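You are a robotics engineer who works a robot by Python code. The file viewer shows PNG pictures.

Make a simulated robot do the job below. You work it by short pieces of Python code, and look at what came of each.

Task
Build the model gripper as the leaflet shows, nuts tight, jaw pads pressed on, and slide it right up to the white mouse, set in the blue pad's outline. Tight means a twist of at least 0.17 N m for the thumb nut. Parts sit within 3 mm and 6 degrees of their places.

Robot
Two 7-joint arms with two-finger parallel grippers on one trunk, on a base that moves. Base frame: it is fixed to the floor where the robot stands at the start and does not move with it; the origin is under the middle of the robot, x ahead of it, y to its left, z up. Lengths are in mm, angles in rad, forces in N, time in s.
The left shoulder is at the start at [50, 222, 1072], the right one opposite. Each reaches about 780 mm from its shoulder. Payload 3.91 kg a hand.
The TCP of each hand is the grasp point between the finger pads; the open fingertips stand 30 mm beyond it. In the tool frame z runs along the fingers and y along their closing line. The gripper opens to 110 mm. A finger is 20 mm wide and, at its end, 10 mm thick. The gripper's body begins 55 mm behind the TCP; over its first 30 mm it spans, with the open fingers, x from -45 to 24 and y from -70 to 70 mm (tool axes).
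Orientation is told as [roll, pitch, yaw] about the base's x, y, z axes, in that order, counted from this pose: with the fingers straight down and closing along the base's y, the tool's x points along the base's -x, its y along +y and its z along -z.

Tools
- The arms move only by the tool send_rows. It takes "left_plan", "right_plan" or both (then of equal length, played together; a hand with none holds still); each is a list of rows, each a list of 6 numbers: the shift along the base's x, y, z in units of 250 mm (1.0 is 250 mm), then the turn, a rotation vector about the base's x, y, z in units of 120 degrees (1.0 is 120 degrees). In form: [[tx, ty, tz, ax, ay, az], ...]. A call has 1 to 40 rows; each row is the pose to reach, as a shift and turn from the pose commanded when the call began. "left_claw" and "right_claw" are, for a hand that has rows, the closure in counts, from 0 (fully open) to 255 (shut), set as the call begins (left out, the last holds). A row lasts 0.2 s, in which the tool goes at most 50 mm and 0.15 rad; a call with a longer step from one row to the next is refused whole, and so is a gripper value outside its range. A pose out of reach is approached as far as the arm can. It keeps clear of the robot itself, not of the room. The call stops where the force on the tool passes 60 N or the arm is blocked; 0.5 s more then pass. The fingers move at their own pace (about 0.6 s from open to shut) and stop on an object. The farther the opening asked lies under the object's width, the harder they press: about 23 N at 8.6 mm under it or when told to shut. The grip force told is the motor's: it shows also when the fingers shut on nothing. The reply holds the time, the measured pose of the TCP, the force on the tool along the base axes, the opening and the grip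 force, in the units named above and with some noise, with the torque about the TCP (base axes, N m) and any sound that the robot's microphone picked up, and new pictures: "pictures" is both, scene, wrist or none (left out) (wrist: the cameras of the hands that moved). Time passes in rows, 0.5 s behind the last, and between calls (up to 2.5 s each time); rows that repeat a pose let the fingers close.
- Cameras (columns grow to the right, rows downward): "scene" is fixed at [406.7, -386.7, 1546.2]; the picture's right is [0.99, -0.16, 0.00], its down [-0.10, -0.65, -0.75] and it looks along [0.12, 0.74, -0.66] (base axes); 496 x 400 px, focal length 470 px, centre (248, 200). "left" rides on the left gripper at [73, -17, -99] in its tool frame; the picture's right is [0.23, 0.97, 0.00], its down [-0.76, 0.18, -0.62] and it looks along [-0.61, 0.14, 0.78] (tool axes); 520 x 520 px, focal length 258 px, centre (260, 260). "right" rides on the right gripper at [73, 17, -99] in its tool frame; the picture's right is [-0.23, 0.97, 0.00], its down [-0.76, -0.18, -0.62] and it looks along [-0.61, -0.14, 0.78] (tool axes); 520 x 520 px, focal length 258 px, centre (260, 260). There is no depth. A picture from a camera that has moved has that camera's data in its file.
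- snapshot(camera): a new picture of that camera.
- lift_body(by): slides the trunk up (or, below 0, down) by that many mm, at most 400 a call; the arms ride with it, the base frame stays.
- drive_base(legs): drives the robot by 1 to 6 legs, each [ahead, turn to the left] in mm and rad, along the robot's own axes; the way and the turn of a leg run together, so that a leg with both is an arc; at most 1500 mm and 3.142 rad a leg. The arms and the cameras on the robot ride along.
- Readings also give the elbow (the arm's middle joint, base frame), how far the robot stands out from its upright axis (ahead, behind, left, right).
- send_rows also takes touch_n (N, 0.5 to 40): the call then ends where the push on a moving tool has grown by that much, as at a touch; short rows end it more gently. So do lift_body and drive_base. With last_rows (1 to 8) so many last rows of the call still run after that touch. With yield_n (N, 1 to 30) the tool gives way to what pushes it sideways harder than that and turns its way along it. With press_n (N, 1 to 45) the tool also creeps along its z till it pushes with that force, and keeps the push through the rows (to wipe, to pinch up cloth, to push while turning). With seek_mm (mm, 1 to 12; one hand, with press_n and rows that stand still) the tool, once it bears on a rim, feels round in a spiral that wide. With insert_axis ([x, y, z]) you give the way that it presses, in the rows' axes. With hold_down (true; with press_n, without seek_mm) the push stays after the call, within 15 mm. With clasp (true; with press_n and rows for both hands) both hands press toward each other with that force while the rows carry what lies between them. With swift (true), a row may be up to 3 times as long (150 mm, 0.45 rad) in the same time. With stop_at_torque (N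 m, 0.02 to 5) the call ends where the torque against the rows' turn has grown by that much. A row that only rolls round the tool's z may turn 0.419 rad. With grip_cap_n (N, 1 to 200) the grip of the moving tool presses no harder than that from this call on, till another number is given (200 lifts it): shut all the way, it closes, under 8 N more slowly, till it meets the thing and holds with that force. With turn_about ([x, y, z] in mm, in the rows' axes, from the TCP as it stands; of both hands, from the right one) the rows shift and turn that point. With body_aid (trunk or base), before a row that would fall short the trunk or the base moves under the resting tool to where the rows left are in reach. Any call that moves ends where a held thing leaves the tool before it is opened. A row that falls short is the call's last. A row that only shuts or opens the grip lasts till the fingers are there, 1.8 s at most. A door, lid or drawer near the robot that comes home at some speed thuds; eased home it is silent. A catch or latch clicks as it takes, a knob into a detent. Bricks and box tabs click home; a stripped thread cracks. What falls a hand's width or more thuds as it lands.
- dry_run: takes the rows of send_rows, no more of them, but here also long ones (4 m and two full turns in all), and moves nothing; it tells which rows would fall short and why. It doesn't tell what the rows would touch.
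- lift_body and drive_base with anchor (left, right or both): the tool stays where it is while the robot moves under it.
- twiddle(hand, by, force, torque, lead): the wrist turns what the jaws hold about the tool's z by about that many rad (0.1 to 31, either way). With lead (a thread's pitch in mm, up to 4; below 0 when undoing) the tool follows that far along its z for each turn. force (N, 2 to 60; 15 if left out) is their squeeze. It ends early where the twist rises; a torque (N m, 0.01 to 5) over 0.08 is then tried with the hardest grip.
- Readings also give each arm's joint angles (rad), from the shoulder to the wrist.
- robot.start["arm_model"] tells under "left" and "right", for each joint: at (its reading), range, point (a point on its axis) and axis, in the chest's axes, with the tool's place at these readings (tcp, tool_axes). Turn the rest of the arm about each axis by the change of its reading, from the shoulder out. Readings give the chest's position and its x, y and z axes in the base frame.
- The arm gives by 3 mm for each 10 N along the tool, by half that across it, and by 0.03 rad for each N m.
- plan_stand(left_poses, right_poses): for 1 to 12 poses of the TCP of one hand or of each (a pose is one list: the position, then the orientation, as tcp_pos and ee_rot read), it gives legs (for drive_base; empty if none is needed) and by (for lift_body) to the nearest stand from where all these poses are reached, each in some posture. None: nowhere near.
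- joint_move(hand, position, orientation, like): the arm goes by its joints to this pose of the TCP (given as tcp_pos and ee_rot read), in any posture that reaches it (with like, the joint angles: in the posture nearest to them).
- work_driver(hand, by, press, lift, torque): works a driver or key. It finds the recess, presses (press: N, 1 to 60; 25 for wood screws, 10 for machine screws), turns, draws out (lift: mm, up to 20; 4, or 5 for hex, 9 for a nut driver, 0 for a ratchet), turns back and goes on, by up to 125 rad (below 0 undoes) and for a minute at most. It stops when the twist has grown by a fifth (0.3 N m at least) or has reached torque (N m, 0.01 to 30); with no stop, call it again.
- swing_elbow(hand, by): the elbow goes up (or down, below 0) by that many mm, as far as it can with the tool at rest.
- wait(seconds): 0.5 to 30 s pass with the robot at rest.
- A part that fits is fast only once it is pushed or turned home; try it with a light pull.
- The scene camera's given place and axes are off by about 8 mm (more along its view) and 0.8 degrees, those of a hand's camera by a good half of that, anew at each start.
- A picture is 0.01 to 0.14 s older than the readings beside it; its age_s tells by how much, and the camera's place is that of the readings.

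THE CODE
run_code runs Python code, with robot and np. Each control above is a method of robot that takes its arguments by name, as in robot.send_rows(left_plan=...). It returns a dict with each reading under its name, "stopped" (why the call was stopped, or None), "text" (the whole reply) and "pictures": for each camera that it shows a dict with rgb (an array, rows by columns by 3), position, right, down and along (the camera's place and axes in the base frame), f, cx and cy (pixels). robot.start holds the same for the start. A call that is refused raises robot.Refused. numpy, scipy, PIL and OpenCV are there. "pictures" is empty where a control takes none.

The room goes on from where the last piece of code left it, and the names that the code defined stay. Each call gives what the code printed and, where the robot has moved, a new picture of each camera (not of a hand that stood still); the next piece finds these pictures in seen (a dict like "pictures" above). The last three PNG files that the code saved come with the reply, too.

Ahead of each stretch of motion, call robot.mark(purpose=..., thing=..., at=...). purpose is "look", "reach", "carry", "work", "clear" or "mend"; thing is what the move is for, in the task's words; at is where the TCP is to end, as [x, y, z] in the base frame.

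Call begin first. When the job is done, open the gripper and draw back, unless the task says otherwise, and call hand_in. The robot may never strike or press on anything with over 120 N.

Request:
begin()

```text
The code runs in /workdir/runs/start0.
time_s: 0.0
left_tcp_pos: [223.9, 335.6, 1104.0]
left_ee_rot: [0.001, -0.002, 0.001]
left_ft_force: [0.0, -0.4, -0.4]
left_ft_torque: [-0.03, 0.03, -0.02]
left_width: 110.1
left_finger_force: 0.0
left_joint angles: [0.572, 2.143, 0.061, 2.192, 2.382, -1.782, 0.555]
left_elbow: [-21.5, 474.1, 1221.1]
right_tcp_pos: [273.3, 52.9, 1148.3]
right_ee_rot: [0.002, 0.0, 0.0]
right_ft_force: [0.3, -0.3, -0.3]
right_ft_torque: [0.01, -0.01, 0.01]
right_width: 109.9
right_finger_force: 0.0
right_joint angles: [2.066, 0.016, -1.143, 1.564, -1.037, 1.953, -1.377]
right_elbow: [311.5, -208.3, 1217.6]
trunk travel left (down, up): [-314.0, 169.0]
robot x, y, heading: [-0.6, -1.5, 0.001]
stands out: [373.0, 293.0, 546.0, 293.0]
chest position: [-0.4, 0.3, 1071.3]
chest axes: [[1.0, 0.0, 0.0], [0.0, 1.0, 0.0], [0.0, 0.0, 1.0]]
at 0 s; pictures: scene, right, left
```

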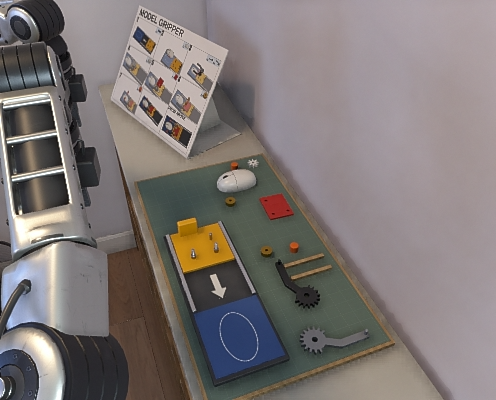

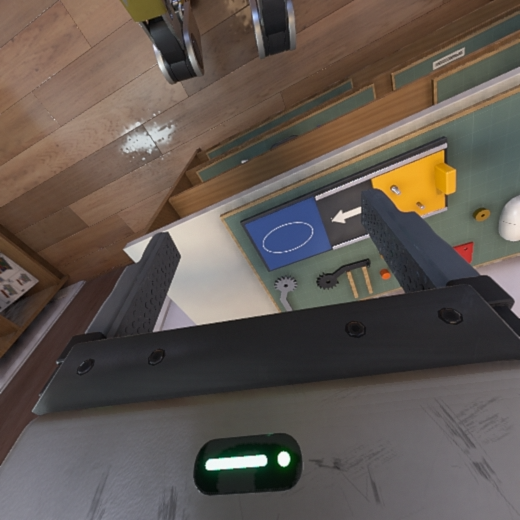

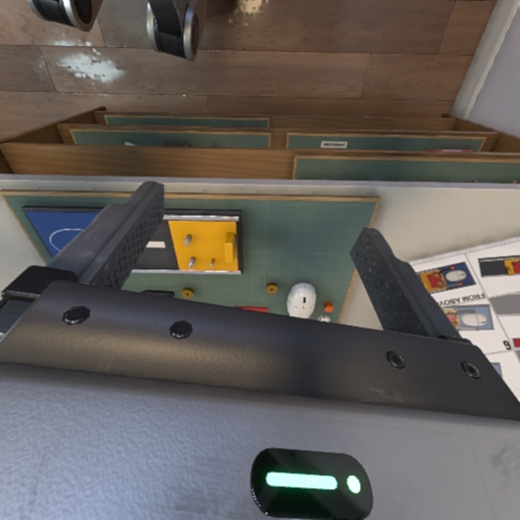

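```python
from PIL import Image
import cv2, os
print(robot.start.keys())
for k,p in robot.start['pictures'].items():
    print(k,{a:(b if a!='rgb' else b.shape) for a,b in p.items()})
print(robot.start['arm_model'])
def crop(p,box,s,name):
    im=Image.fromarray(np.asarray(p['rgb'] if isinstance(p,dict) else p).astype(np.uint8)).crop(box)
    im=im.resize((int(im.width*s),int(im.height*s)),Image.LANCZOS); im.save(name); return im
P=robot.start['pictures']
crop(P['scene'],(100,0,240,165),6,'a.png')
crop(P['scene'],(140,140,400,400),4,'b.png')
print(os.getcwd())
```

```text
dict_keys(['stopped', 'text', 'time_s', 'left_tcp_pos', 'left_ee_rot', 'left_ft_force', 'left_ft_torque', 'left_width', 'left_finger_force', 'left_joint angles', 'left_elbow', 'right_tcp_pos', 'right_ee_rot', 'right_ft_force', 'right_ft_torque', 'right_width', 'right_finger_force', 'right_joint angles', 'right_elbow', 'trunk travel left (down, up)', 'robot x, y, heading', 'stands out', 'chest position', 'chest axes', 'pictures', 'arm_model'])
scene {'position': array([ 406.7, -386.7, 1546.2]), 'right': array([ 0.9873, -0.1587,  0.    ]), 'down': array([-0.1043, -0.649 , -0.7536]), 'along': array([ 0.1196,  0.744 , -0.6574]), 'f': 469.9, 'cx': 248.0, 'cy': 200.0, 'age_s': 0.048, 'rgb': (400, 496, 3)}
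right {'position': array([ 201.7,   71. , 1247.3]), 'right': array([0.2264, 0.974 , 0.0011]), 'down': array([ 0.762 , -0.1778,  0.6227]), 'along': array([ 0.6066, -0.1401, -0.7825]), 'f': 258.1, 'cx': 260.0, 'cy': 260.0, 'age_s': 0.05, 'rgb': (520, 520, 3)}
left {'position': array([ 148.7,  321.6, 1202.9]), 'right': array([-2.283e-01,  9.736e-01,  2.000e-04]), 'down': array([0.7615, 0.1784, 0.6231]), 'along': array([ 0.6067,  0.1424, -0.7821]), 'f': 258.1, 'cx': 260.0, 'cy': 260.0, 'age_s': 0.028, 'rgb': (520, 520, 3)}
{'left': {'at': [0.57264, 2.14361, 0.06126, 2.19126, 2.38272, -1.78181, 0.55589], 'range': [[-1.15192, 2.96706], [-0.40143, 2.56563], [-2.56563, 2.56563], [0.03491, 2.51327], [-2.86234, 2.86234], [-2.00713, 2.00713], [-3.00197, 3.00197]], 'point': [[50.0, 157.8, 0.0], [50.0, 222.2, 0.0], [23.8, 297.3, 40.7], [-21.2, 471.7, 147.3], [60.0, 437.4, 180.8], [222.7, 336.5, 222.0], [222.8, 336.5, 167.0]], 'axis': [[0.0, -1.0, 0.0], [0.8405, 0.0, 0.5418], [0.2937, -0.8403, -0.4556], [0.5059, 0.541, -0.6719], [-0.8306, 0.5156, -0.2102], [-0.5272, -0.8498, -0.0013], [-0.0013, -0.0007, 1.0]], 'slides': [False, False, False, False, False, False, False], 'tcp': [223.0, 336.6, 32.0], 'tool_axes': [[-1.0, -0.0006, -0.0013], [-0.0006, 1.0, 0.0007], [0.0013, 0.0007, -1.0]]}, 'right': {'at': [2.0663, 0.01484, -1.14302, 1.56399, -1.0362, 1.95302, -1.37637], 'range': [[-1.15192, 2.96706], [-0.40143, 2.56563], [-2.56563, 2.56563], [0.03491, 2.51327], [-2.86234, 2.86234], [-2.00713, 2.00713], [-3.00197, 3.00197]], 'point': [[50.0, -157.8, 0.0], [50.0, -222.2, 0.0], [128.5, -223.6, 42.4], [308.1, -208.5, 148.9], [309.2, -125.1, 192.9], [274.1, 53.1, 266.3], [274.1, 53.2, 211.3]], 'axis': [[0.0, -1.0, 0.0], [0.4754, 0.0, -0.8798], [0.8797, -0.0149, 0.4753], [-0.438, -0.4149, 0.7975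], [-0.1793, 0.9096, 0.3747], [-0.9812, -0.1932, -0.0005], [0.0002, 0.0019, -1.0]], 'slides': [False, False, False, False, False, False, False], 'tcp': [274.1, 53.5, 76.3], 'tool_axes': [[-1.0, 0.0, -0.0002], [0.0, 1.0, 0.0019], [0.0002, 0.0019, -1.0]]}}
/workdir/runs/start0
at 0 s; pictures: a.png, b.png
```

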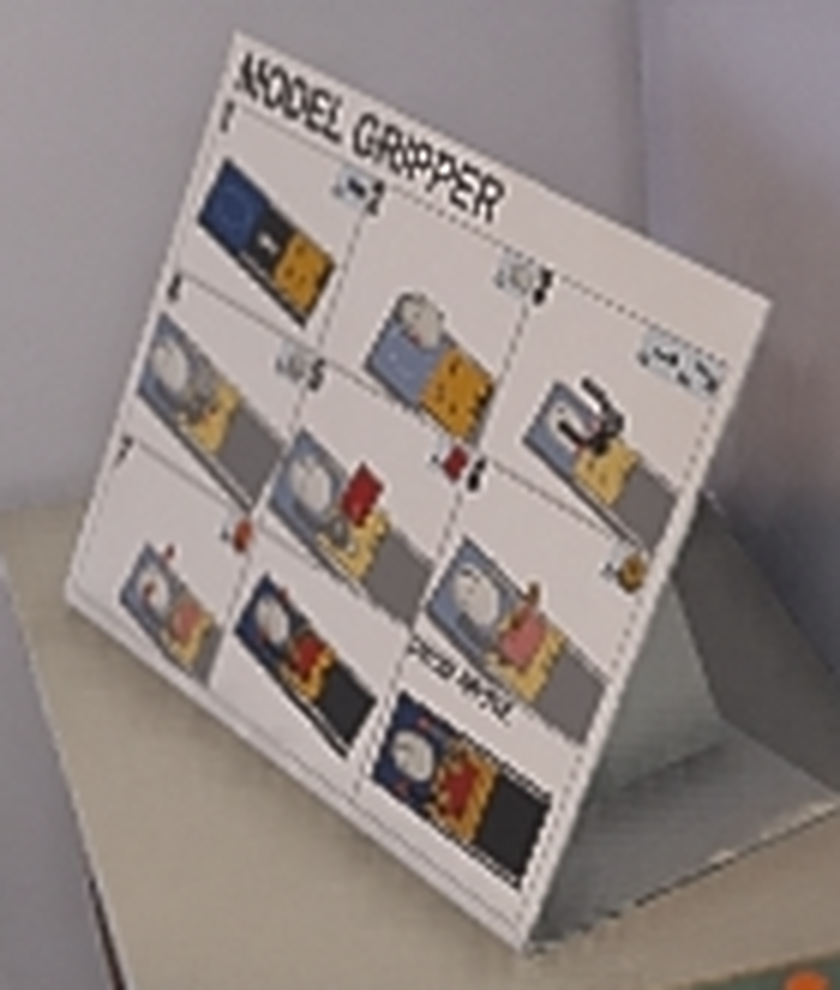

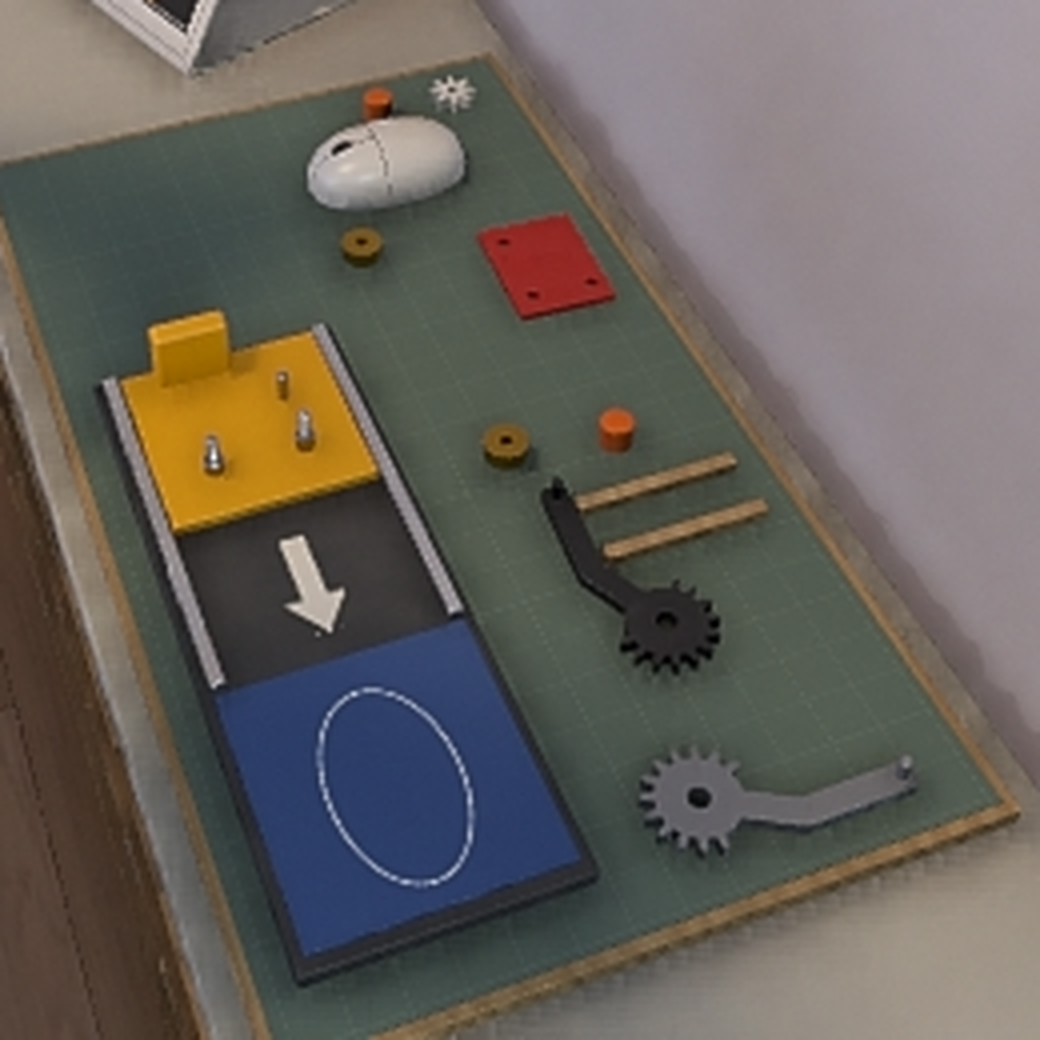

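```python
from scipy.spatial.transform import Rotation as Rot
def ray(p,u,v):
    d=np.array(p['along'])+np.array(p['right'])*(u-p['cx'])/p['f']+np.array(p['down'])*(v-p['cy'])/p['f']
    return np.array(p['position'],float),d/np.linalg.norm(d)
def onz(p,u,v,z):
    o,d=ray(p,u,v); return o+d*(z-o[2])/d[2]
def proj(p,X):
    X=np.asarray(X,float)-p['position']
    z=X@p['along']
    return np.stack([p['cx']+p['f']*(X@p['right'])/z,p['cy']+p['f']*(X@p['down'])/z],-1)
def tri(*obs):
    A=np.zeros((3,3));b=np.zeros(3)
    rs=[ray(*o) for o in obs]
    for o,d in rs:
        M=np.eye(3)-np.outer(d,d);A+=M;b+=M@o
    X=np.linalg.solve(A,b)
    return X,[round(float(np.linalg.norm(np.cross(X-o,d))),1) for o,d in rs]
def snap(cam,n=6):
    ps=[]
    for i in range(n):
        r=robot.snapshot(camera=cam)
        ps.append(r['pictures'][cam])
    p=dict(ps[0])
    p['rgb']=np.mean([q['rgb'].astype(float) for q in ps],0)
    for k in ['position','right','down','along']:
        p[k]=np.mean([q[k] for q in ps],0)
    return p
r=robot.snapshot(camera='left'); print(r['text']); print(r.keys())
S0=snap('scene',10);L0=snap('left');R0=snap('right')
crop(L0,(380,220,520,400),6,'a.png')
crop(L0,(0,170,400,340),3.5,'b.png')
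crop(R0,(210,100,520,330),4,'c.png')
```

```text
taken
dict_keys(['stopped', 'text', 'taken', 'pictures'])
at 0 s; pictures: a.png, b.png, c.png
```

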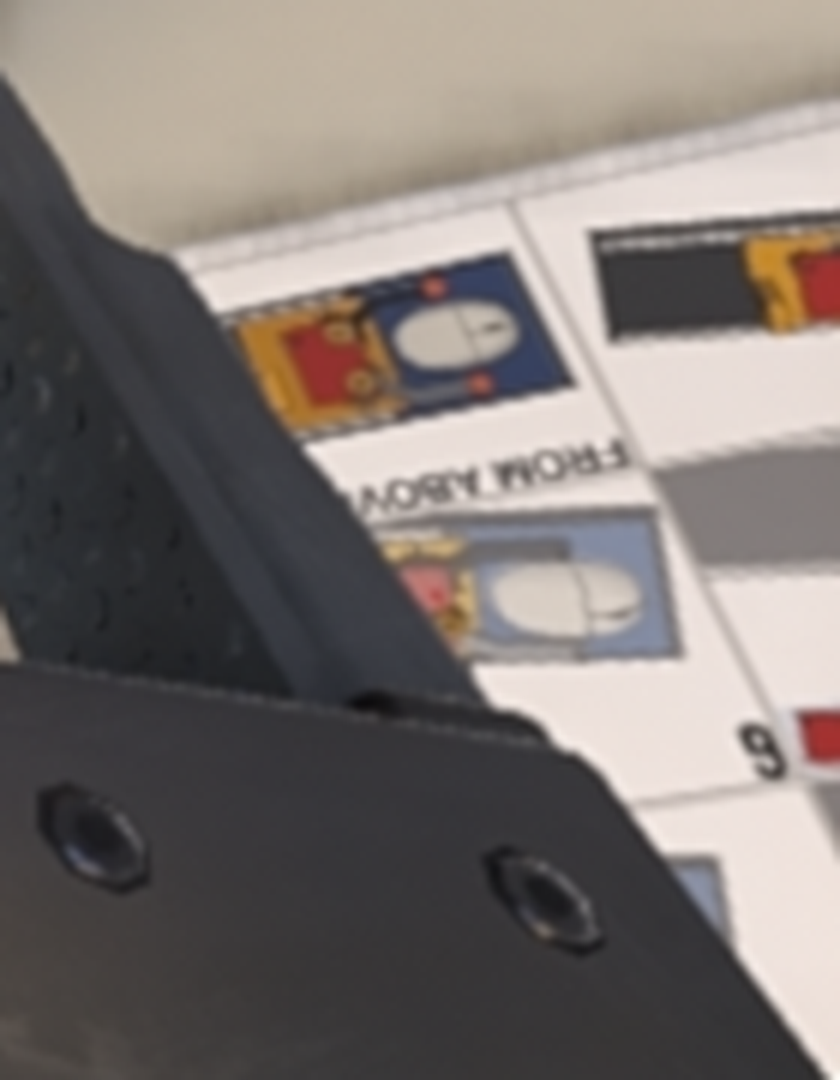

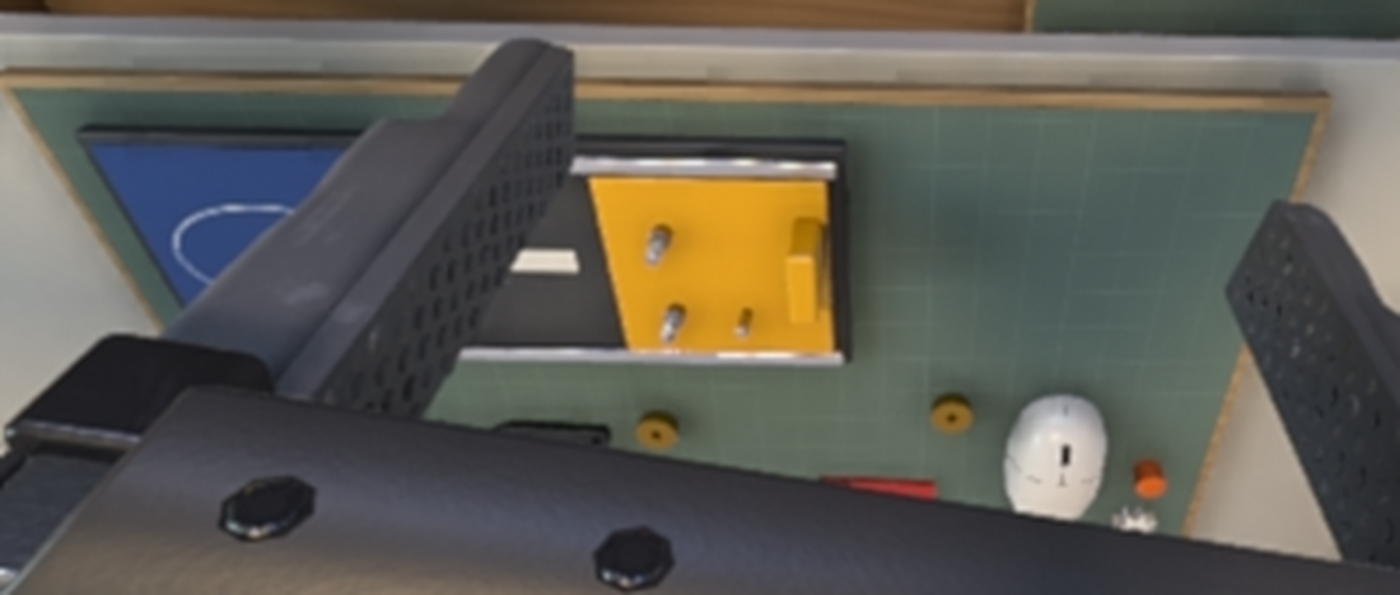

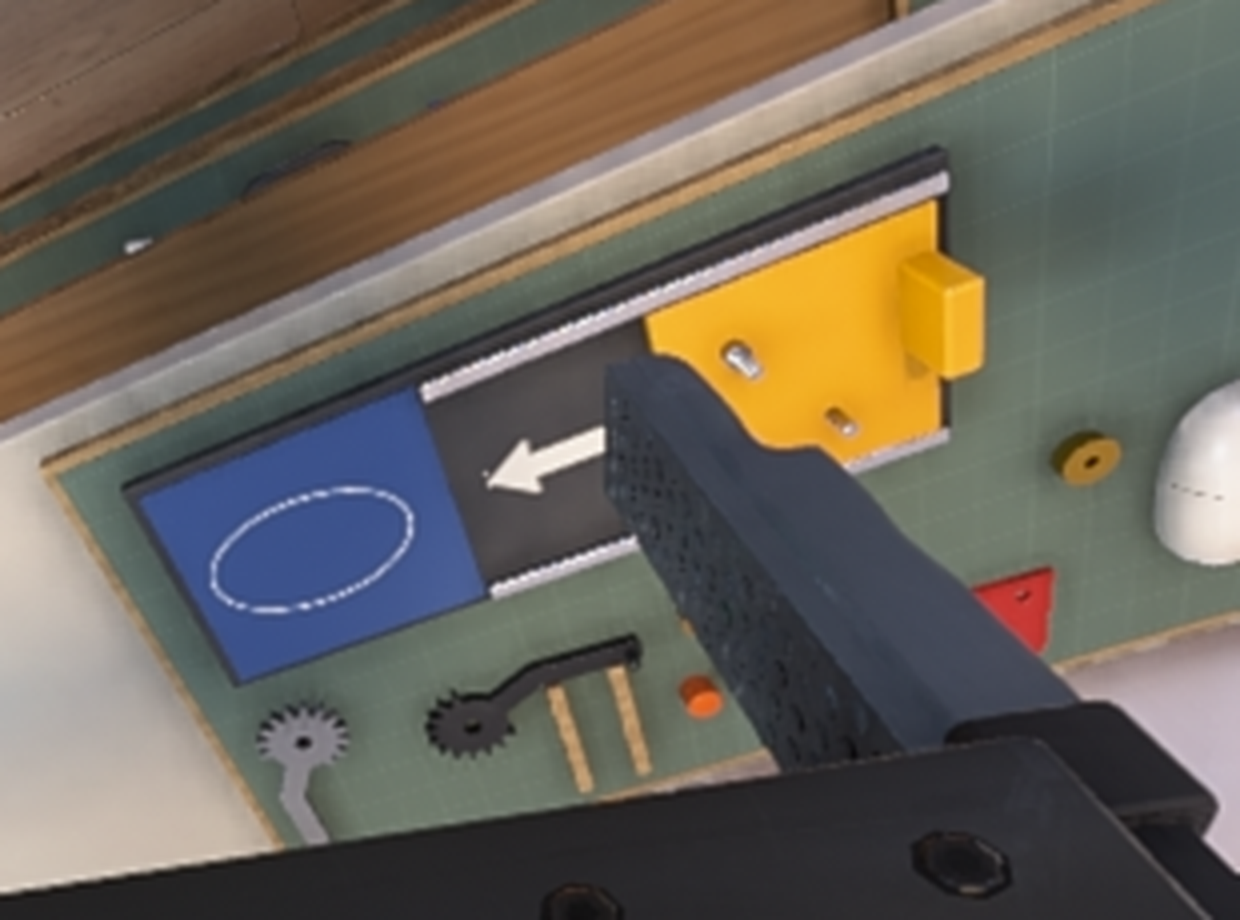

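```python
s=lambda u,v:(S0,140+u/4,140+v/4)
l=lambda u,v:(L0,u/3.5,170+v/3.5)
r_=lambda u,v:(R0,210+u/4,100+v/4)
np.set_printoptions(precision=1,suppress=True)
print('nutA',tri(s(361,241),l(951,415),r_(1092,462)))
print('nutB',tri(s(506,440),l(656,434)))
print('yellow corner near front',tri(s(176,530),l(590,179),r_(645,318)))
print('yellow corner near back',tri(s(121,380),l(826,182),r_(936,201)))
print('blue corner',tri(s(305,957),l(92,144),r_(139,498)))
print('blue corner2',tri(s(582,858),r_(243,681)))
print('mat corner',tri(l(5,80),r_(43,467)))
print('mat corner far-left',tri((S0,135.5,181),l(1327,103)))
print('grey hole',tri(s(699,797),r_(303,742)))
print('black hole',tri(s(667,620),r_(473,727)))
print('padB',tri(s(617,417),r_(705,703)))
print('padA',tri(s(377,95),l(1151,485)))
print('pinion',tri(s(452,90),l(1134,522)))
print('pin small top',tri(s(282,374),l(742,331),r_(850,428)))
print('pin near top',tri(s(211,439),l(653,259),r_(753,371)))
print('pin far top',tri(s(304,412),l(669,335)))
print('leaflet from above blue corner',tri((S0,100+372/6,775/6),(L0,380+511/6,220+250/6)))
print('leaflet from above blue corner',tri((S0,100+405/6,690/6),(L0,380+577/6,220+385/6)))
print('6',tri((S0,100+477/6,478/6),(L0,380+763/6,220+752/6)))
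crop(S0,(100,0,240,165),7,'a.png')
```

```text
nutA (array([502.4, 419.8, 836.1]), [7.3, 8.7, 14.0])
nutB (array([551.6, 263.2, 833.3]), [3.4, 3.4])
yellow corner near front (array([386.9, 218.5, 840.9]), [8.5, 8.0, 12.0])
yellow corner near back (array([364.4, 324.6, 840.8]), [8.7, 7.8, 13.2])
blue corner (array([424.3,  -4.4, 835.1]), [7.8, 7.8, 10.0])
blue corner2 (array([535.1,  13.5, 852.1]), [3.5, 3.5])
mat corner (array([428.6, -62.2, 790.9]), [1.6, 1.6])
mat corner far-left (array([278.3, 543.6, 826.1]), [1.6, 1.6])
grey hole (array([590.4,  35.9, 846.7]), [2.5, 2.5])
black hole (array([599. , 125.8, 848.7]), [1.7, 1.7])
padB (array([601.4, 241.7, 859. ]), [0.9, 0.9])
padA (array([524.1, 558.6, 838.9]), [1.6, 1.6])
pinion (array([573.8, 570.5, 827.1]), [0.7, 0.7])
pin small top (array([446.3, 297.7, 858.9]), [7.6, 8.1, 12.4])
pin near top (array([407.8, 253.3, 864.3]), [8.2, 8.1, 12.2])
pin far top (array([448.8, 270.3, 862.7]), [2.6, 2.6])
leaflet from above blue corner (array([348.2, 747.5, 839.8]), [1.6, 1.6])
leaflet from above blue corner (array([367.5, 759.7, 875.7]), [1.6, 1.6])
6 (array([409.7, 783.3, 966.2]), [1.9, 1.9])
at 0 s; pictures: a.png
```

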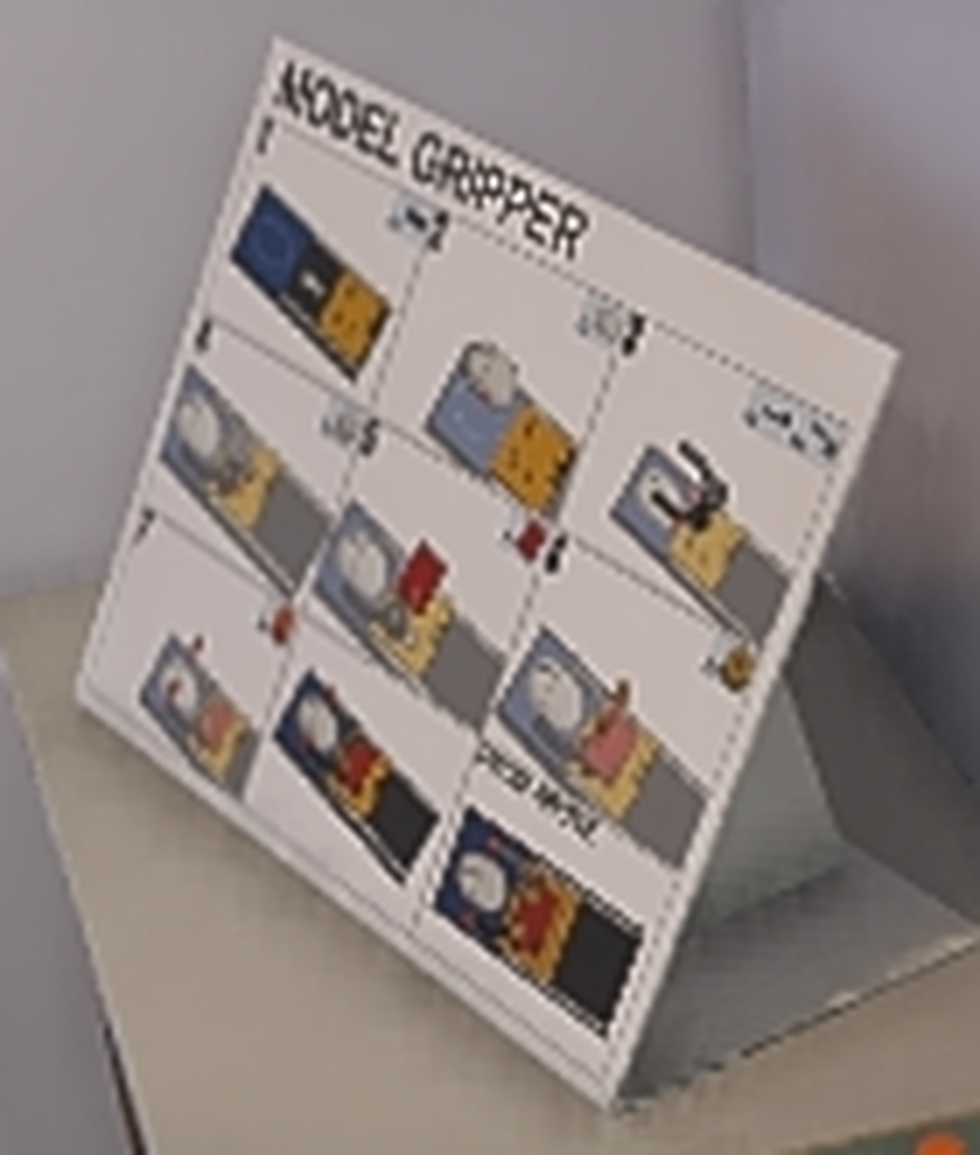

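```python
from scipy.optimize import least_squares
px=np.array([[100+610/7,1108/7],[100+76/7,705/7],[100+277/7,36/7],[100+901/7,352/7]]) # BR, BL, TL, TR
def rect(x):
    o=np.array([x[0],x[1],822.]);a=np.array([np.cos(x[2]),np.sin(x[2]),0]);n=np.array([np.sin(x[2]),-np.cos(x[2]),0])
    up=n*np.cos(x[3])+np.array([0,0,1])*np.sin(x[3])
    return np.array([o,o+a*x[4],o+a*x[4]+up*x[5],o+up*x[5]])
f=least_squares(lambda x:(proj(S0,rect(x))-px).ravel(),[370,640,1.9,1.0,380,300])
print(f.x,f.fun);C=rect(f.x);print(C)
cen=C.mean(0);nrm=np.cross(C[3]-C[0],C[1]-C[0]);nrm/=np.linalg.norm(nrm);print(cen,nrm*100)
for nm,(u,v) in dict(mouse=(387,170),red=(545,265),matFR=(492,53),matNR=(1018,812),matFL=(-20,165),oval=(396,786),grey=(699,797),black=(667,620),pinion=(452,90)).items():
    print(nm,onz(*s(u,v),835))
R0m=np.array([[-1,0,0],[0,1,0],[0,0,-1.]])
def rpy2R(e): return Rot.from_euler('xyz',e).as_matrix()@R0m
def R2rpy(R): return Rot.from_matrix(R@R0m.T).as_euler('xyz')
```

```text
[408.2 619.7   2.1   1.  406.8 292.8] [ 0.2  0.5 -0.1 -0.5  0.1  0.6 -0.2 -0.5]
[[ 408.2  619.7  822. ]
 [ 193.1  965.   822. ]
 [ 318.4 1043.  1074.9]
 [ 533.5  697.8 1074.9]]
[363.3 831.4 948.5] [-73.3 -45.7  50.4]
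mouse [519.5 485.7 835. ]
red [595.9 386.7 835. ]
matFR [603.9 594.5 835. ]
matNR [724.   11.9 835. ]
matFL [277.8 529.4 835. ]
oval [463.8  66.6 835. ]
grey [591.6  40.6 835. ]
black [601.6 134.1 835. ]
pinion [571.5 558.9 835. ]
at 0 s; pictures: none, as the robot has not moved
```

```python
np.set_printoptions(precision=3,suppress=True)
for c in ['left','right']:
  for i in range(5):
    p=robot.snapshot(camera=c)['pictures'][c]; print(c,p['position'],p['along'],p['right'],p['rgb'][300:302,300,0])
print(onz(L0,456,100,0),onz(L0,500,0,0),onz(S0,100,253,0),onz(S0,134,248,0))
print('back edge',onz(S0,220,88,822),onz(S0,443,400,822))
print('front edge',onz(S0,100,88,822),onz(S0,198,400,822))
print([m for m in dir(robot) if not m.startswith('_')])
import inspect
for m in ['send_rows','dry_run','twiddle','mark','wait']:
    try: print(m,inspect.signature(getattr(robot,m)))
    except Exception as e: print(e)
```

```text
left [ 148.7  321.6 1202.9] [ 0.607  0.142 -0.782] [-0.228  0.974  0.   ] [216 216]
left [ 148.7  321.6 1202.9] [ 0.607  0.142 -0.782] [-0.228  0.974  0.   ] [225 225]
left [ 148.7  321.6 1202.9] [ 0.607  0.142 -0.782] [-0.228  0.974  0.   ] [232 232]
left [ 148.7  321.6 1202.9] [ 0.607  0.142 -0.782] [-0.228  0.974  0.   ] [207 209]
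left [ 148.7  321.6 1202.9] [ 0.607  0.142 -0.782] [-0.228  0.974  0.   ] [227 227]
right [ 201.7   71.  1247.3] [ 0.607 -0.14  -0.782] [0.226 0.974 0.001] [102 107]
right [ 201.7   71.  1247.3] [ 0.607 -0.14  -0.782] [0.226 0.974 0.001] [106 109]
right [ 201.7   71.  1247.3] [ 0.607 -0.14  -0.782] [0.226 0.974 0.001] [103 106]
right [ 201.7   71.  1247.3] [ 0.607 -0.14  -0.782] [0.226 0.974 0.001] [112 115]
right [ 201.7   71.  1247.3] [ 0.607 -0.14  -0.782] [0.226 0.974 0.001] [110 113]
[ 108.815 1115.649    0.   ] [-169.344 1062.327    0.   ] [ -16.349 1114.482    0.   ] [ 131.775 1121.237    0.   ]
back edge [536.493 989.828 822.   ] [765.723 -89.132 822.   ]
front edge [ 154.325 1051.259  822.   ] [384.602 -27.87  822.   ]
['Refused', 'start']
send_rows (**given)
dry_run (**given)
twiddle (**given)
mark (**given)
wait (**given)
at 0 s; pictures: none, as the robot has not moved
```

```python
from PIL import ImageDraw
from scipy.spatial.transform import Slerp
ST=dict(robot.start)
def upd(r):
    global ST
    for k,v in r.items():
        if k not in('pictures',): ST[k]=v
    return r
def pose(h): return np.array(ST[h+'_tcp_pos'],float),rpy2R(ST[h+'_ee_rot'])
CAMT={}
for h,p in (('left',L0),('right',R0)):
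    t,R=pose(h); CAMT[h]=dict(position=R.T@(p['position']-t),right=R.T@p['right'],down=R.T@p['down'],along=R.T@p['along'])
    print(h,CAMT[h])
def camat(h,t,R):
    c=CAMT[h]; return dict(position=t+R@c['position'],right=R@c['right'],down=R@c['down'],along=R@c['along'],f=258.1,cx=260.,cy=260.)
m=Image.new('L',(520,520),255);d=ImageDraw.Draw(m)
d.polygon([(0,290),(28,265),(48,265),(108,203),(128,203),(143,181),(165,183),(164,217),(120,288),(382,330),(350,252),(366,226),(380,232),(470,338),(520,375),(520,520),(0,520)],fill=0)
maskL=np.array(m)>0
dist=cv2.distanceTransform(np.pad(maskL,1).astype(np.uint8),cv2.DIST_L2,3)[1:-1,1:-1]
a_=(C[1]-C[0]);u_=(C[3]-C[0])
G=np.array([C[0]+a_*i+u_*j for i in np.linspace(.02,.98,16) for j in np.linspace(.03,.88,12)])
def score(x,pr=False):
    t=x[:3];R=rpy2R(x[3:]);c=camat('left',t,R)
    if ((G-c['position'])@c['along']).min()<30: return -1
    uv=proj(c,G);ua=proj(c,G+a_/407)-uv;ub=proj(c,G+u_/293)-uv
    sc=np.linalg.svd(np.stack([ua,ub],1),compute_uv=False)[:,1]
    ok=(uv>3).all(1)&(uv<516).all(1);ii=np.clip(uv,0,519).astype(int)
    ok&=dist[ii[:,1],ii[:,0]]>4
    tips=[t+R@np.array([0,s_*60,30]) for s_ in(-1,1)]
    clr=min((q-cen)@nrm for q in tips)
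    if pr: print(ok.mean(),sc.min(),sc.mean(),clr,c['position'])
    return ok.mean()**6*(sc.mean()+sc.min())/2-(0.02*max(0,80-clr))-0.03*np.linalg.norm(Rot.from_matrix(R@R0m.T).as_rotvec())
from scipy.optimize import differential_evolution
res=differential_evolution(lambda x:-score(x),[(50,350),(500,900),(900,1200),(-1,1),(-1.4,.5),(-1,1.5)],seed=1,maxiter=80,popsize=20,polish=False)
print(res.x,res.fun);score(res.x,True)
```

```text
left {'position': array([ 75.016, -13.826, -99.064]), 'right': array([0.227, 0.974, 0.   ]), 'down': array([-0.763,  0.178, -0.621]), 'along': array([-0.605,  0.141,  0.783])}
right {'position': array([ 71.6  ,  18.298, -98.964]), 'right': array([-0.226,  0.974,  0.001]), 'down': array([-0.762, -0.177, -0.623]), 'along': array([-0.607, -0.142,  0.782])}
[ 348.224  704.099 1159.883    0.106   -0.379    0.295] -0.8463545461081868
1.0 0.8559627323433392 0.8669181786536918 143.46153385898333 [ 254.23   650.183 1222.257]
at 0 s; pictures: none, as the robot has not moved
```

```python
CMD={h:pose(h) for h in('left','right')}
LOG=[]
def mkrows(h,wps,v=40.,w=0.12,ease=True,base=None):
    # wps: list of (pos,R); flowing path through them, eased at both ends
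    t0,R0_=base if base else CMD[h]
    P_=[t0]+[np.array(a,float) for a,b in wps];Rs=[R0_]
    for a,b in wps: Rs.append(Rs[-1] if b is None else b)
    seg=[max(np.linalg.norm(P_[i+1]-P_[i])/v,np.linalg.norm(Rot.from_matrix(Rs[i+1]@Rs[i].T).as_rotvec())/w,1e-3) for i in range(len(wps))]
    cs=np.r_[0,np.cumsum(seg)];T=cs[-1]
    n=max(1,int(np.ceil(T)))
    if ease:
        while True:
            wt=np.minimum(1,np.minimum(np.arange(n)+1,n-np.arange(n))/2.5)
            if wt.sum()>=T: break
            n+=1
    else: wt=np.ones(n)
    ss=np.clip(np.cumsum(wt)/wt.sum()*T,0,T)
    sl=Slerp(cs,Rot.from_matrix(np.array(Rs)));P_=np.array(P_)
    rows=[]
    for q in ss:
        p=np.array([np.interp(q,cs,P_[:,k]) for k in range(3)])
        rv=Rot.from_matrix(sl(q).as_matrix()@R0_.T).as_rotvec()
        rows.append([float(a) for a in np.r_[(p-t0)/250,rv/np.radians(120)]])
    return rows,(P_[-1],Rs[-1])
def claw(mm): return int(round(np.clip(255*(1-mm/110),0,255)))
def show(r,h):
    print('t',r.get('time_s'),'stop:',r['stopped'],'| pos',r[h+'_tcp_pos'],'rot',r[h+'_ee_rot'],'F',r[h+'_ft_force'],'T',r[h+'_ft_torque'],'w',r[h+'_width'],'gf',r[h+'_finger_force'])
    known=set(robot.start.keys())
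    ex={k:v for k,v in r.items() if k not in known}
    if ex: print('   extra',ex)
def go(h,wps,width=None,v=40.,w=0.12,hold=0,ease=True,dry=False,**kw):
    rows,end=mkrows(h,wps,v,w,ease);rows+=[rows[-1]]*hold
    if dry:
        r=robot.dry_run(**{h+'_plan':rows});print(len(rows),r['text']);return r
    a={h+'_plan':rows}
    if width is not None:a[h+'_claw']=claw(width)
    r=upd(robot.send_rows(**a,**kw))
    if r['stopped'] or any(k in kw for k in('press_n','yield_n')): CMD[h]=pose(h)
    else: CMD[h]=end
    LOG.append((h,end,r));show(r,h);return r
tgt=(np.array([348,704,1160.]),rpy2R([0.106,-0.379,0.295]))
go('left',[tgt],dry=True)
```

```text
12 every row is in reach
at 0 s; pictures: scene
```

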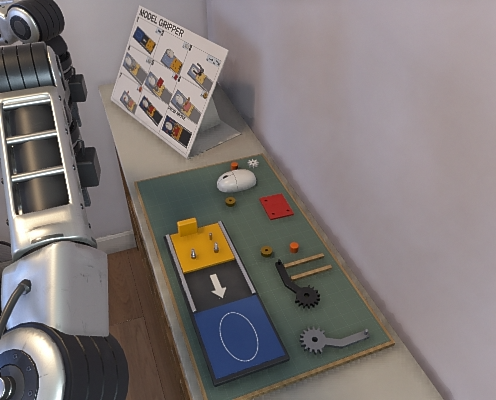

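```python
robot.mark(purpose='look',thing='leaflet',at=[348,704,1160])
r=go('left',[tgt]);print(r['text'])
L1=snap('left',12)
t,R=pose('left');print(R.T@(L1['position']-t),R.T@L1['along'],R.T@L1['right'])
im=crop(L1,(0,0,520,340),3,'a.png').rotate(180);im.save('a.png')
```

```text
t 2.9 stop: None | pos [347.4, 704.2, 1161.0] rot [0.107, -0.377, 0.29] F [0.4, -0.7, 0.4] T [-0.01, 0.02, 0.01] w 110.1 gf 0.0
   extra {"left joints allow a turn about the tool's z of": [2.618, -3.491]}
time_s: 2.9
left_tcp_pos: [347.4, 704.2, 1161.0]
left_ee_rot: [0.107, -0.377, 0.29]
left_ft_force: [0.4, -0.7, 0.4]
left_ft_torque: [-0.01, 0.02, 0.01]
left_width: 110.1
left_finger_force: 0.0
left_joint angles: [-0.211, 2.124, 0.168, 0.648, 2.037, -1.562, -0.415]
left_elbow: [103.5, 473.9, 1226.1]
right_tcp_pos: [273.3, 52.8, 1148.3]
right_ee_rot: [0.002, 0.0, 0.0]
right_ft_force: [-0.1, -0.2, 0.4]
right_ft_torque: [-0.01, 0.01, -0.02]
right_width: 109.9
right_finger_force: 0.0
right_joint angles: [2.066, 0.016, -1.143, 1.564, -1.037, 1.953, -1.377]
right_elbow: [311.5, -208.3, 1217.6]
left joints allow a turn about the tool's z of: [2.618, -3.491]
trunk travel left (down, up): [-314.0, 169.0]
robot x, y, heading: [-0.6, -1.5, 0.001]
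stands out: [386.0, 293.0, 775.0, 293.0]
chest position: [-0.5, 0.3, 1071.1]
chest axes: [[1.0, 0.0, 0.0001], [0.0, 1.0, 0.0], [-0.0001, 0.0, 1.0]]
[ 73.681 -15.756 -99.398] [-0.607  0.144  0.781] [ 0.229  0.974 -0.001]
at 3 s; pictures: scene, left, a.png
```

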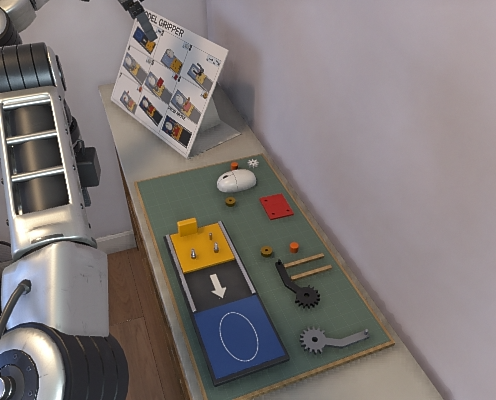

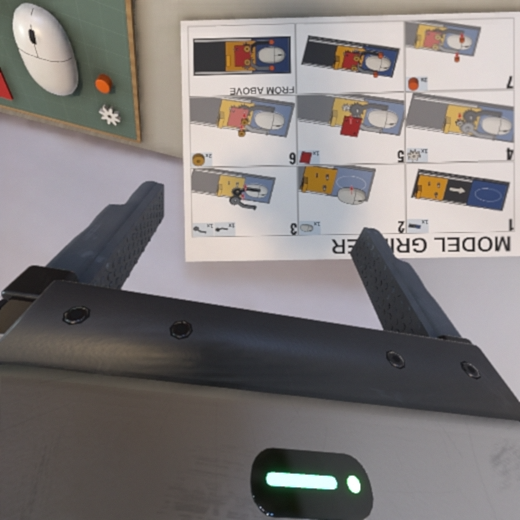

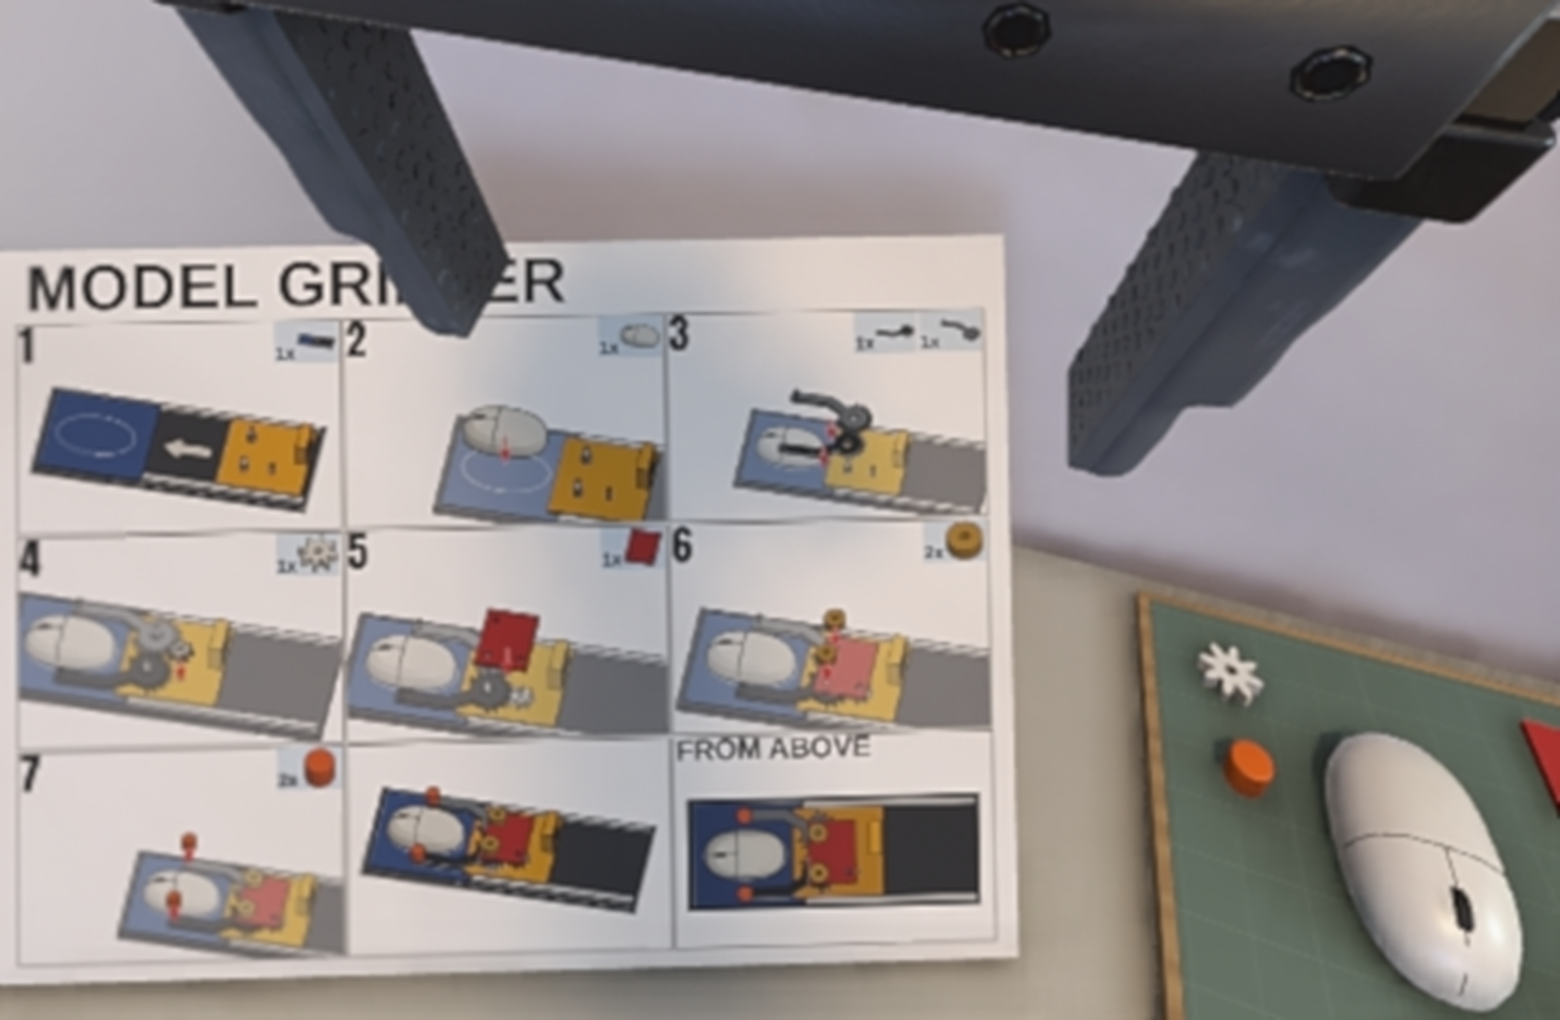

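```python
def sharp(a,s=1.2,k=1.2):
    a=np.asarray(a,float);return np.clip(a+k*(a-cv2.GaussianBlur(a,(0,0),s)),0,255)
A=sharp(L1['rgb'])
crop(A,(182,20,410,168),7,'a.png').rotate(180).save('a.png')
crop(A,(295,15,520,168),7,'b.png').rotate(180).save('b.png')
crop(A,(182,160,410,242),7,'c.png').rotate(180).save('c.png')
```

```text
at 3 s; pictures: a.png, b.png, c.png
```

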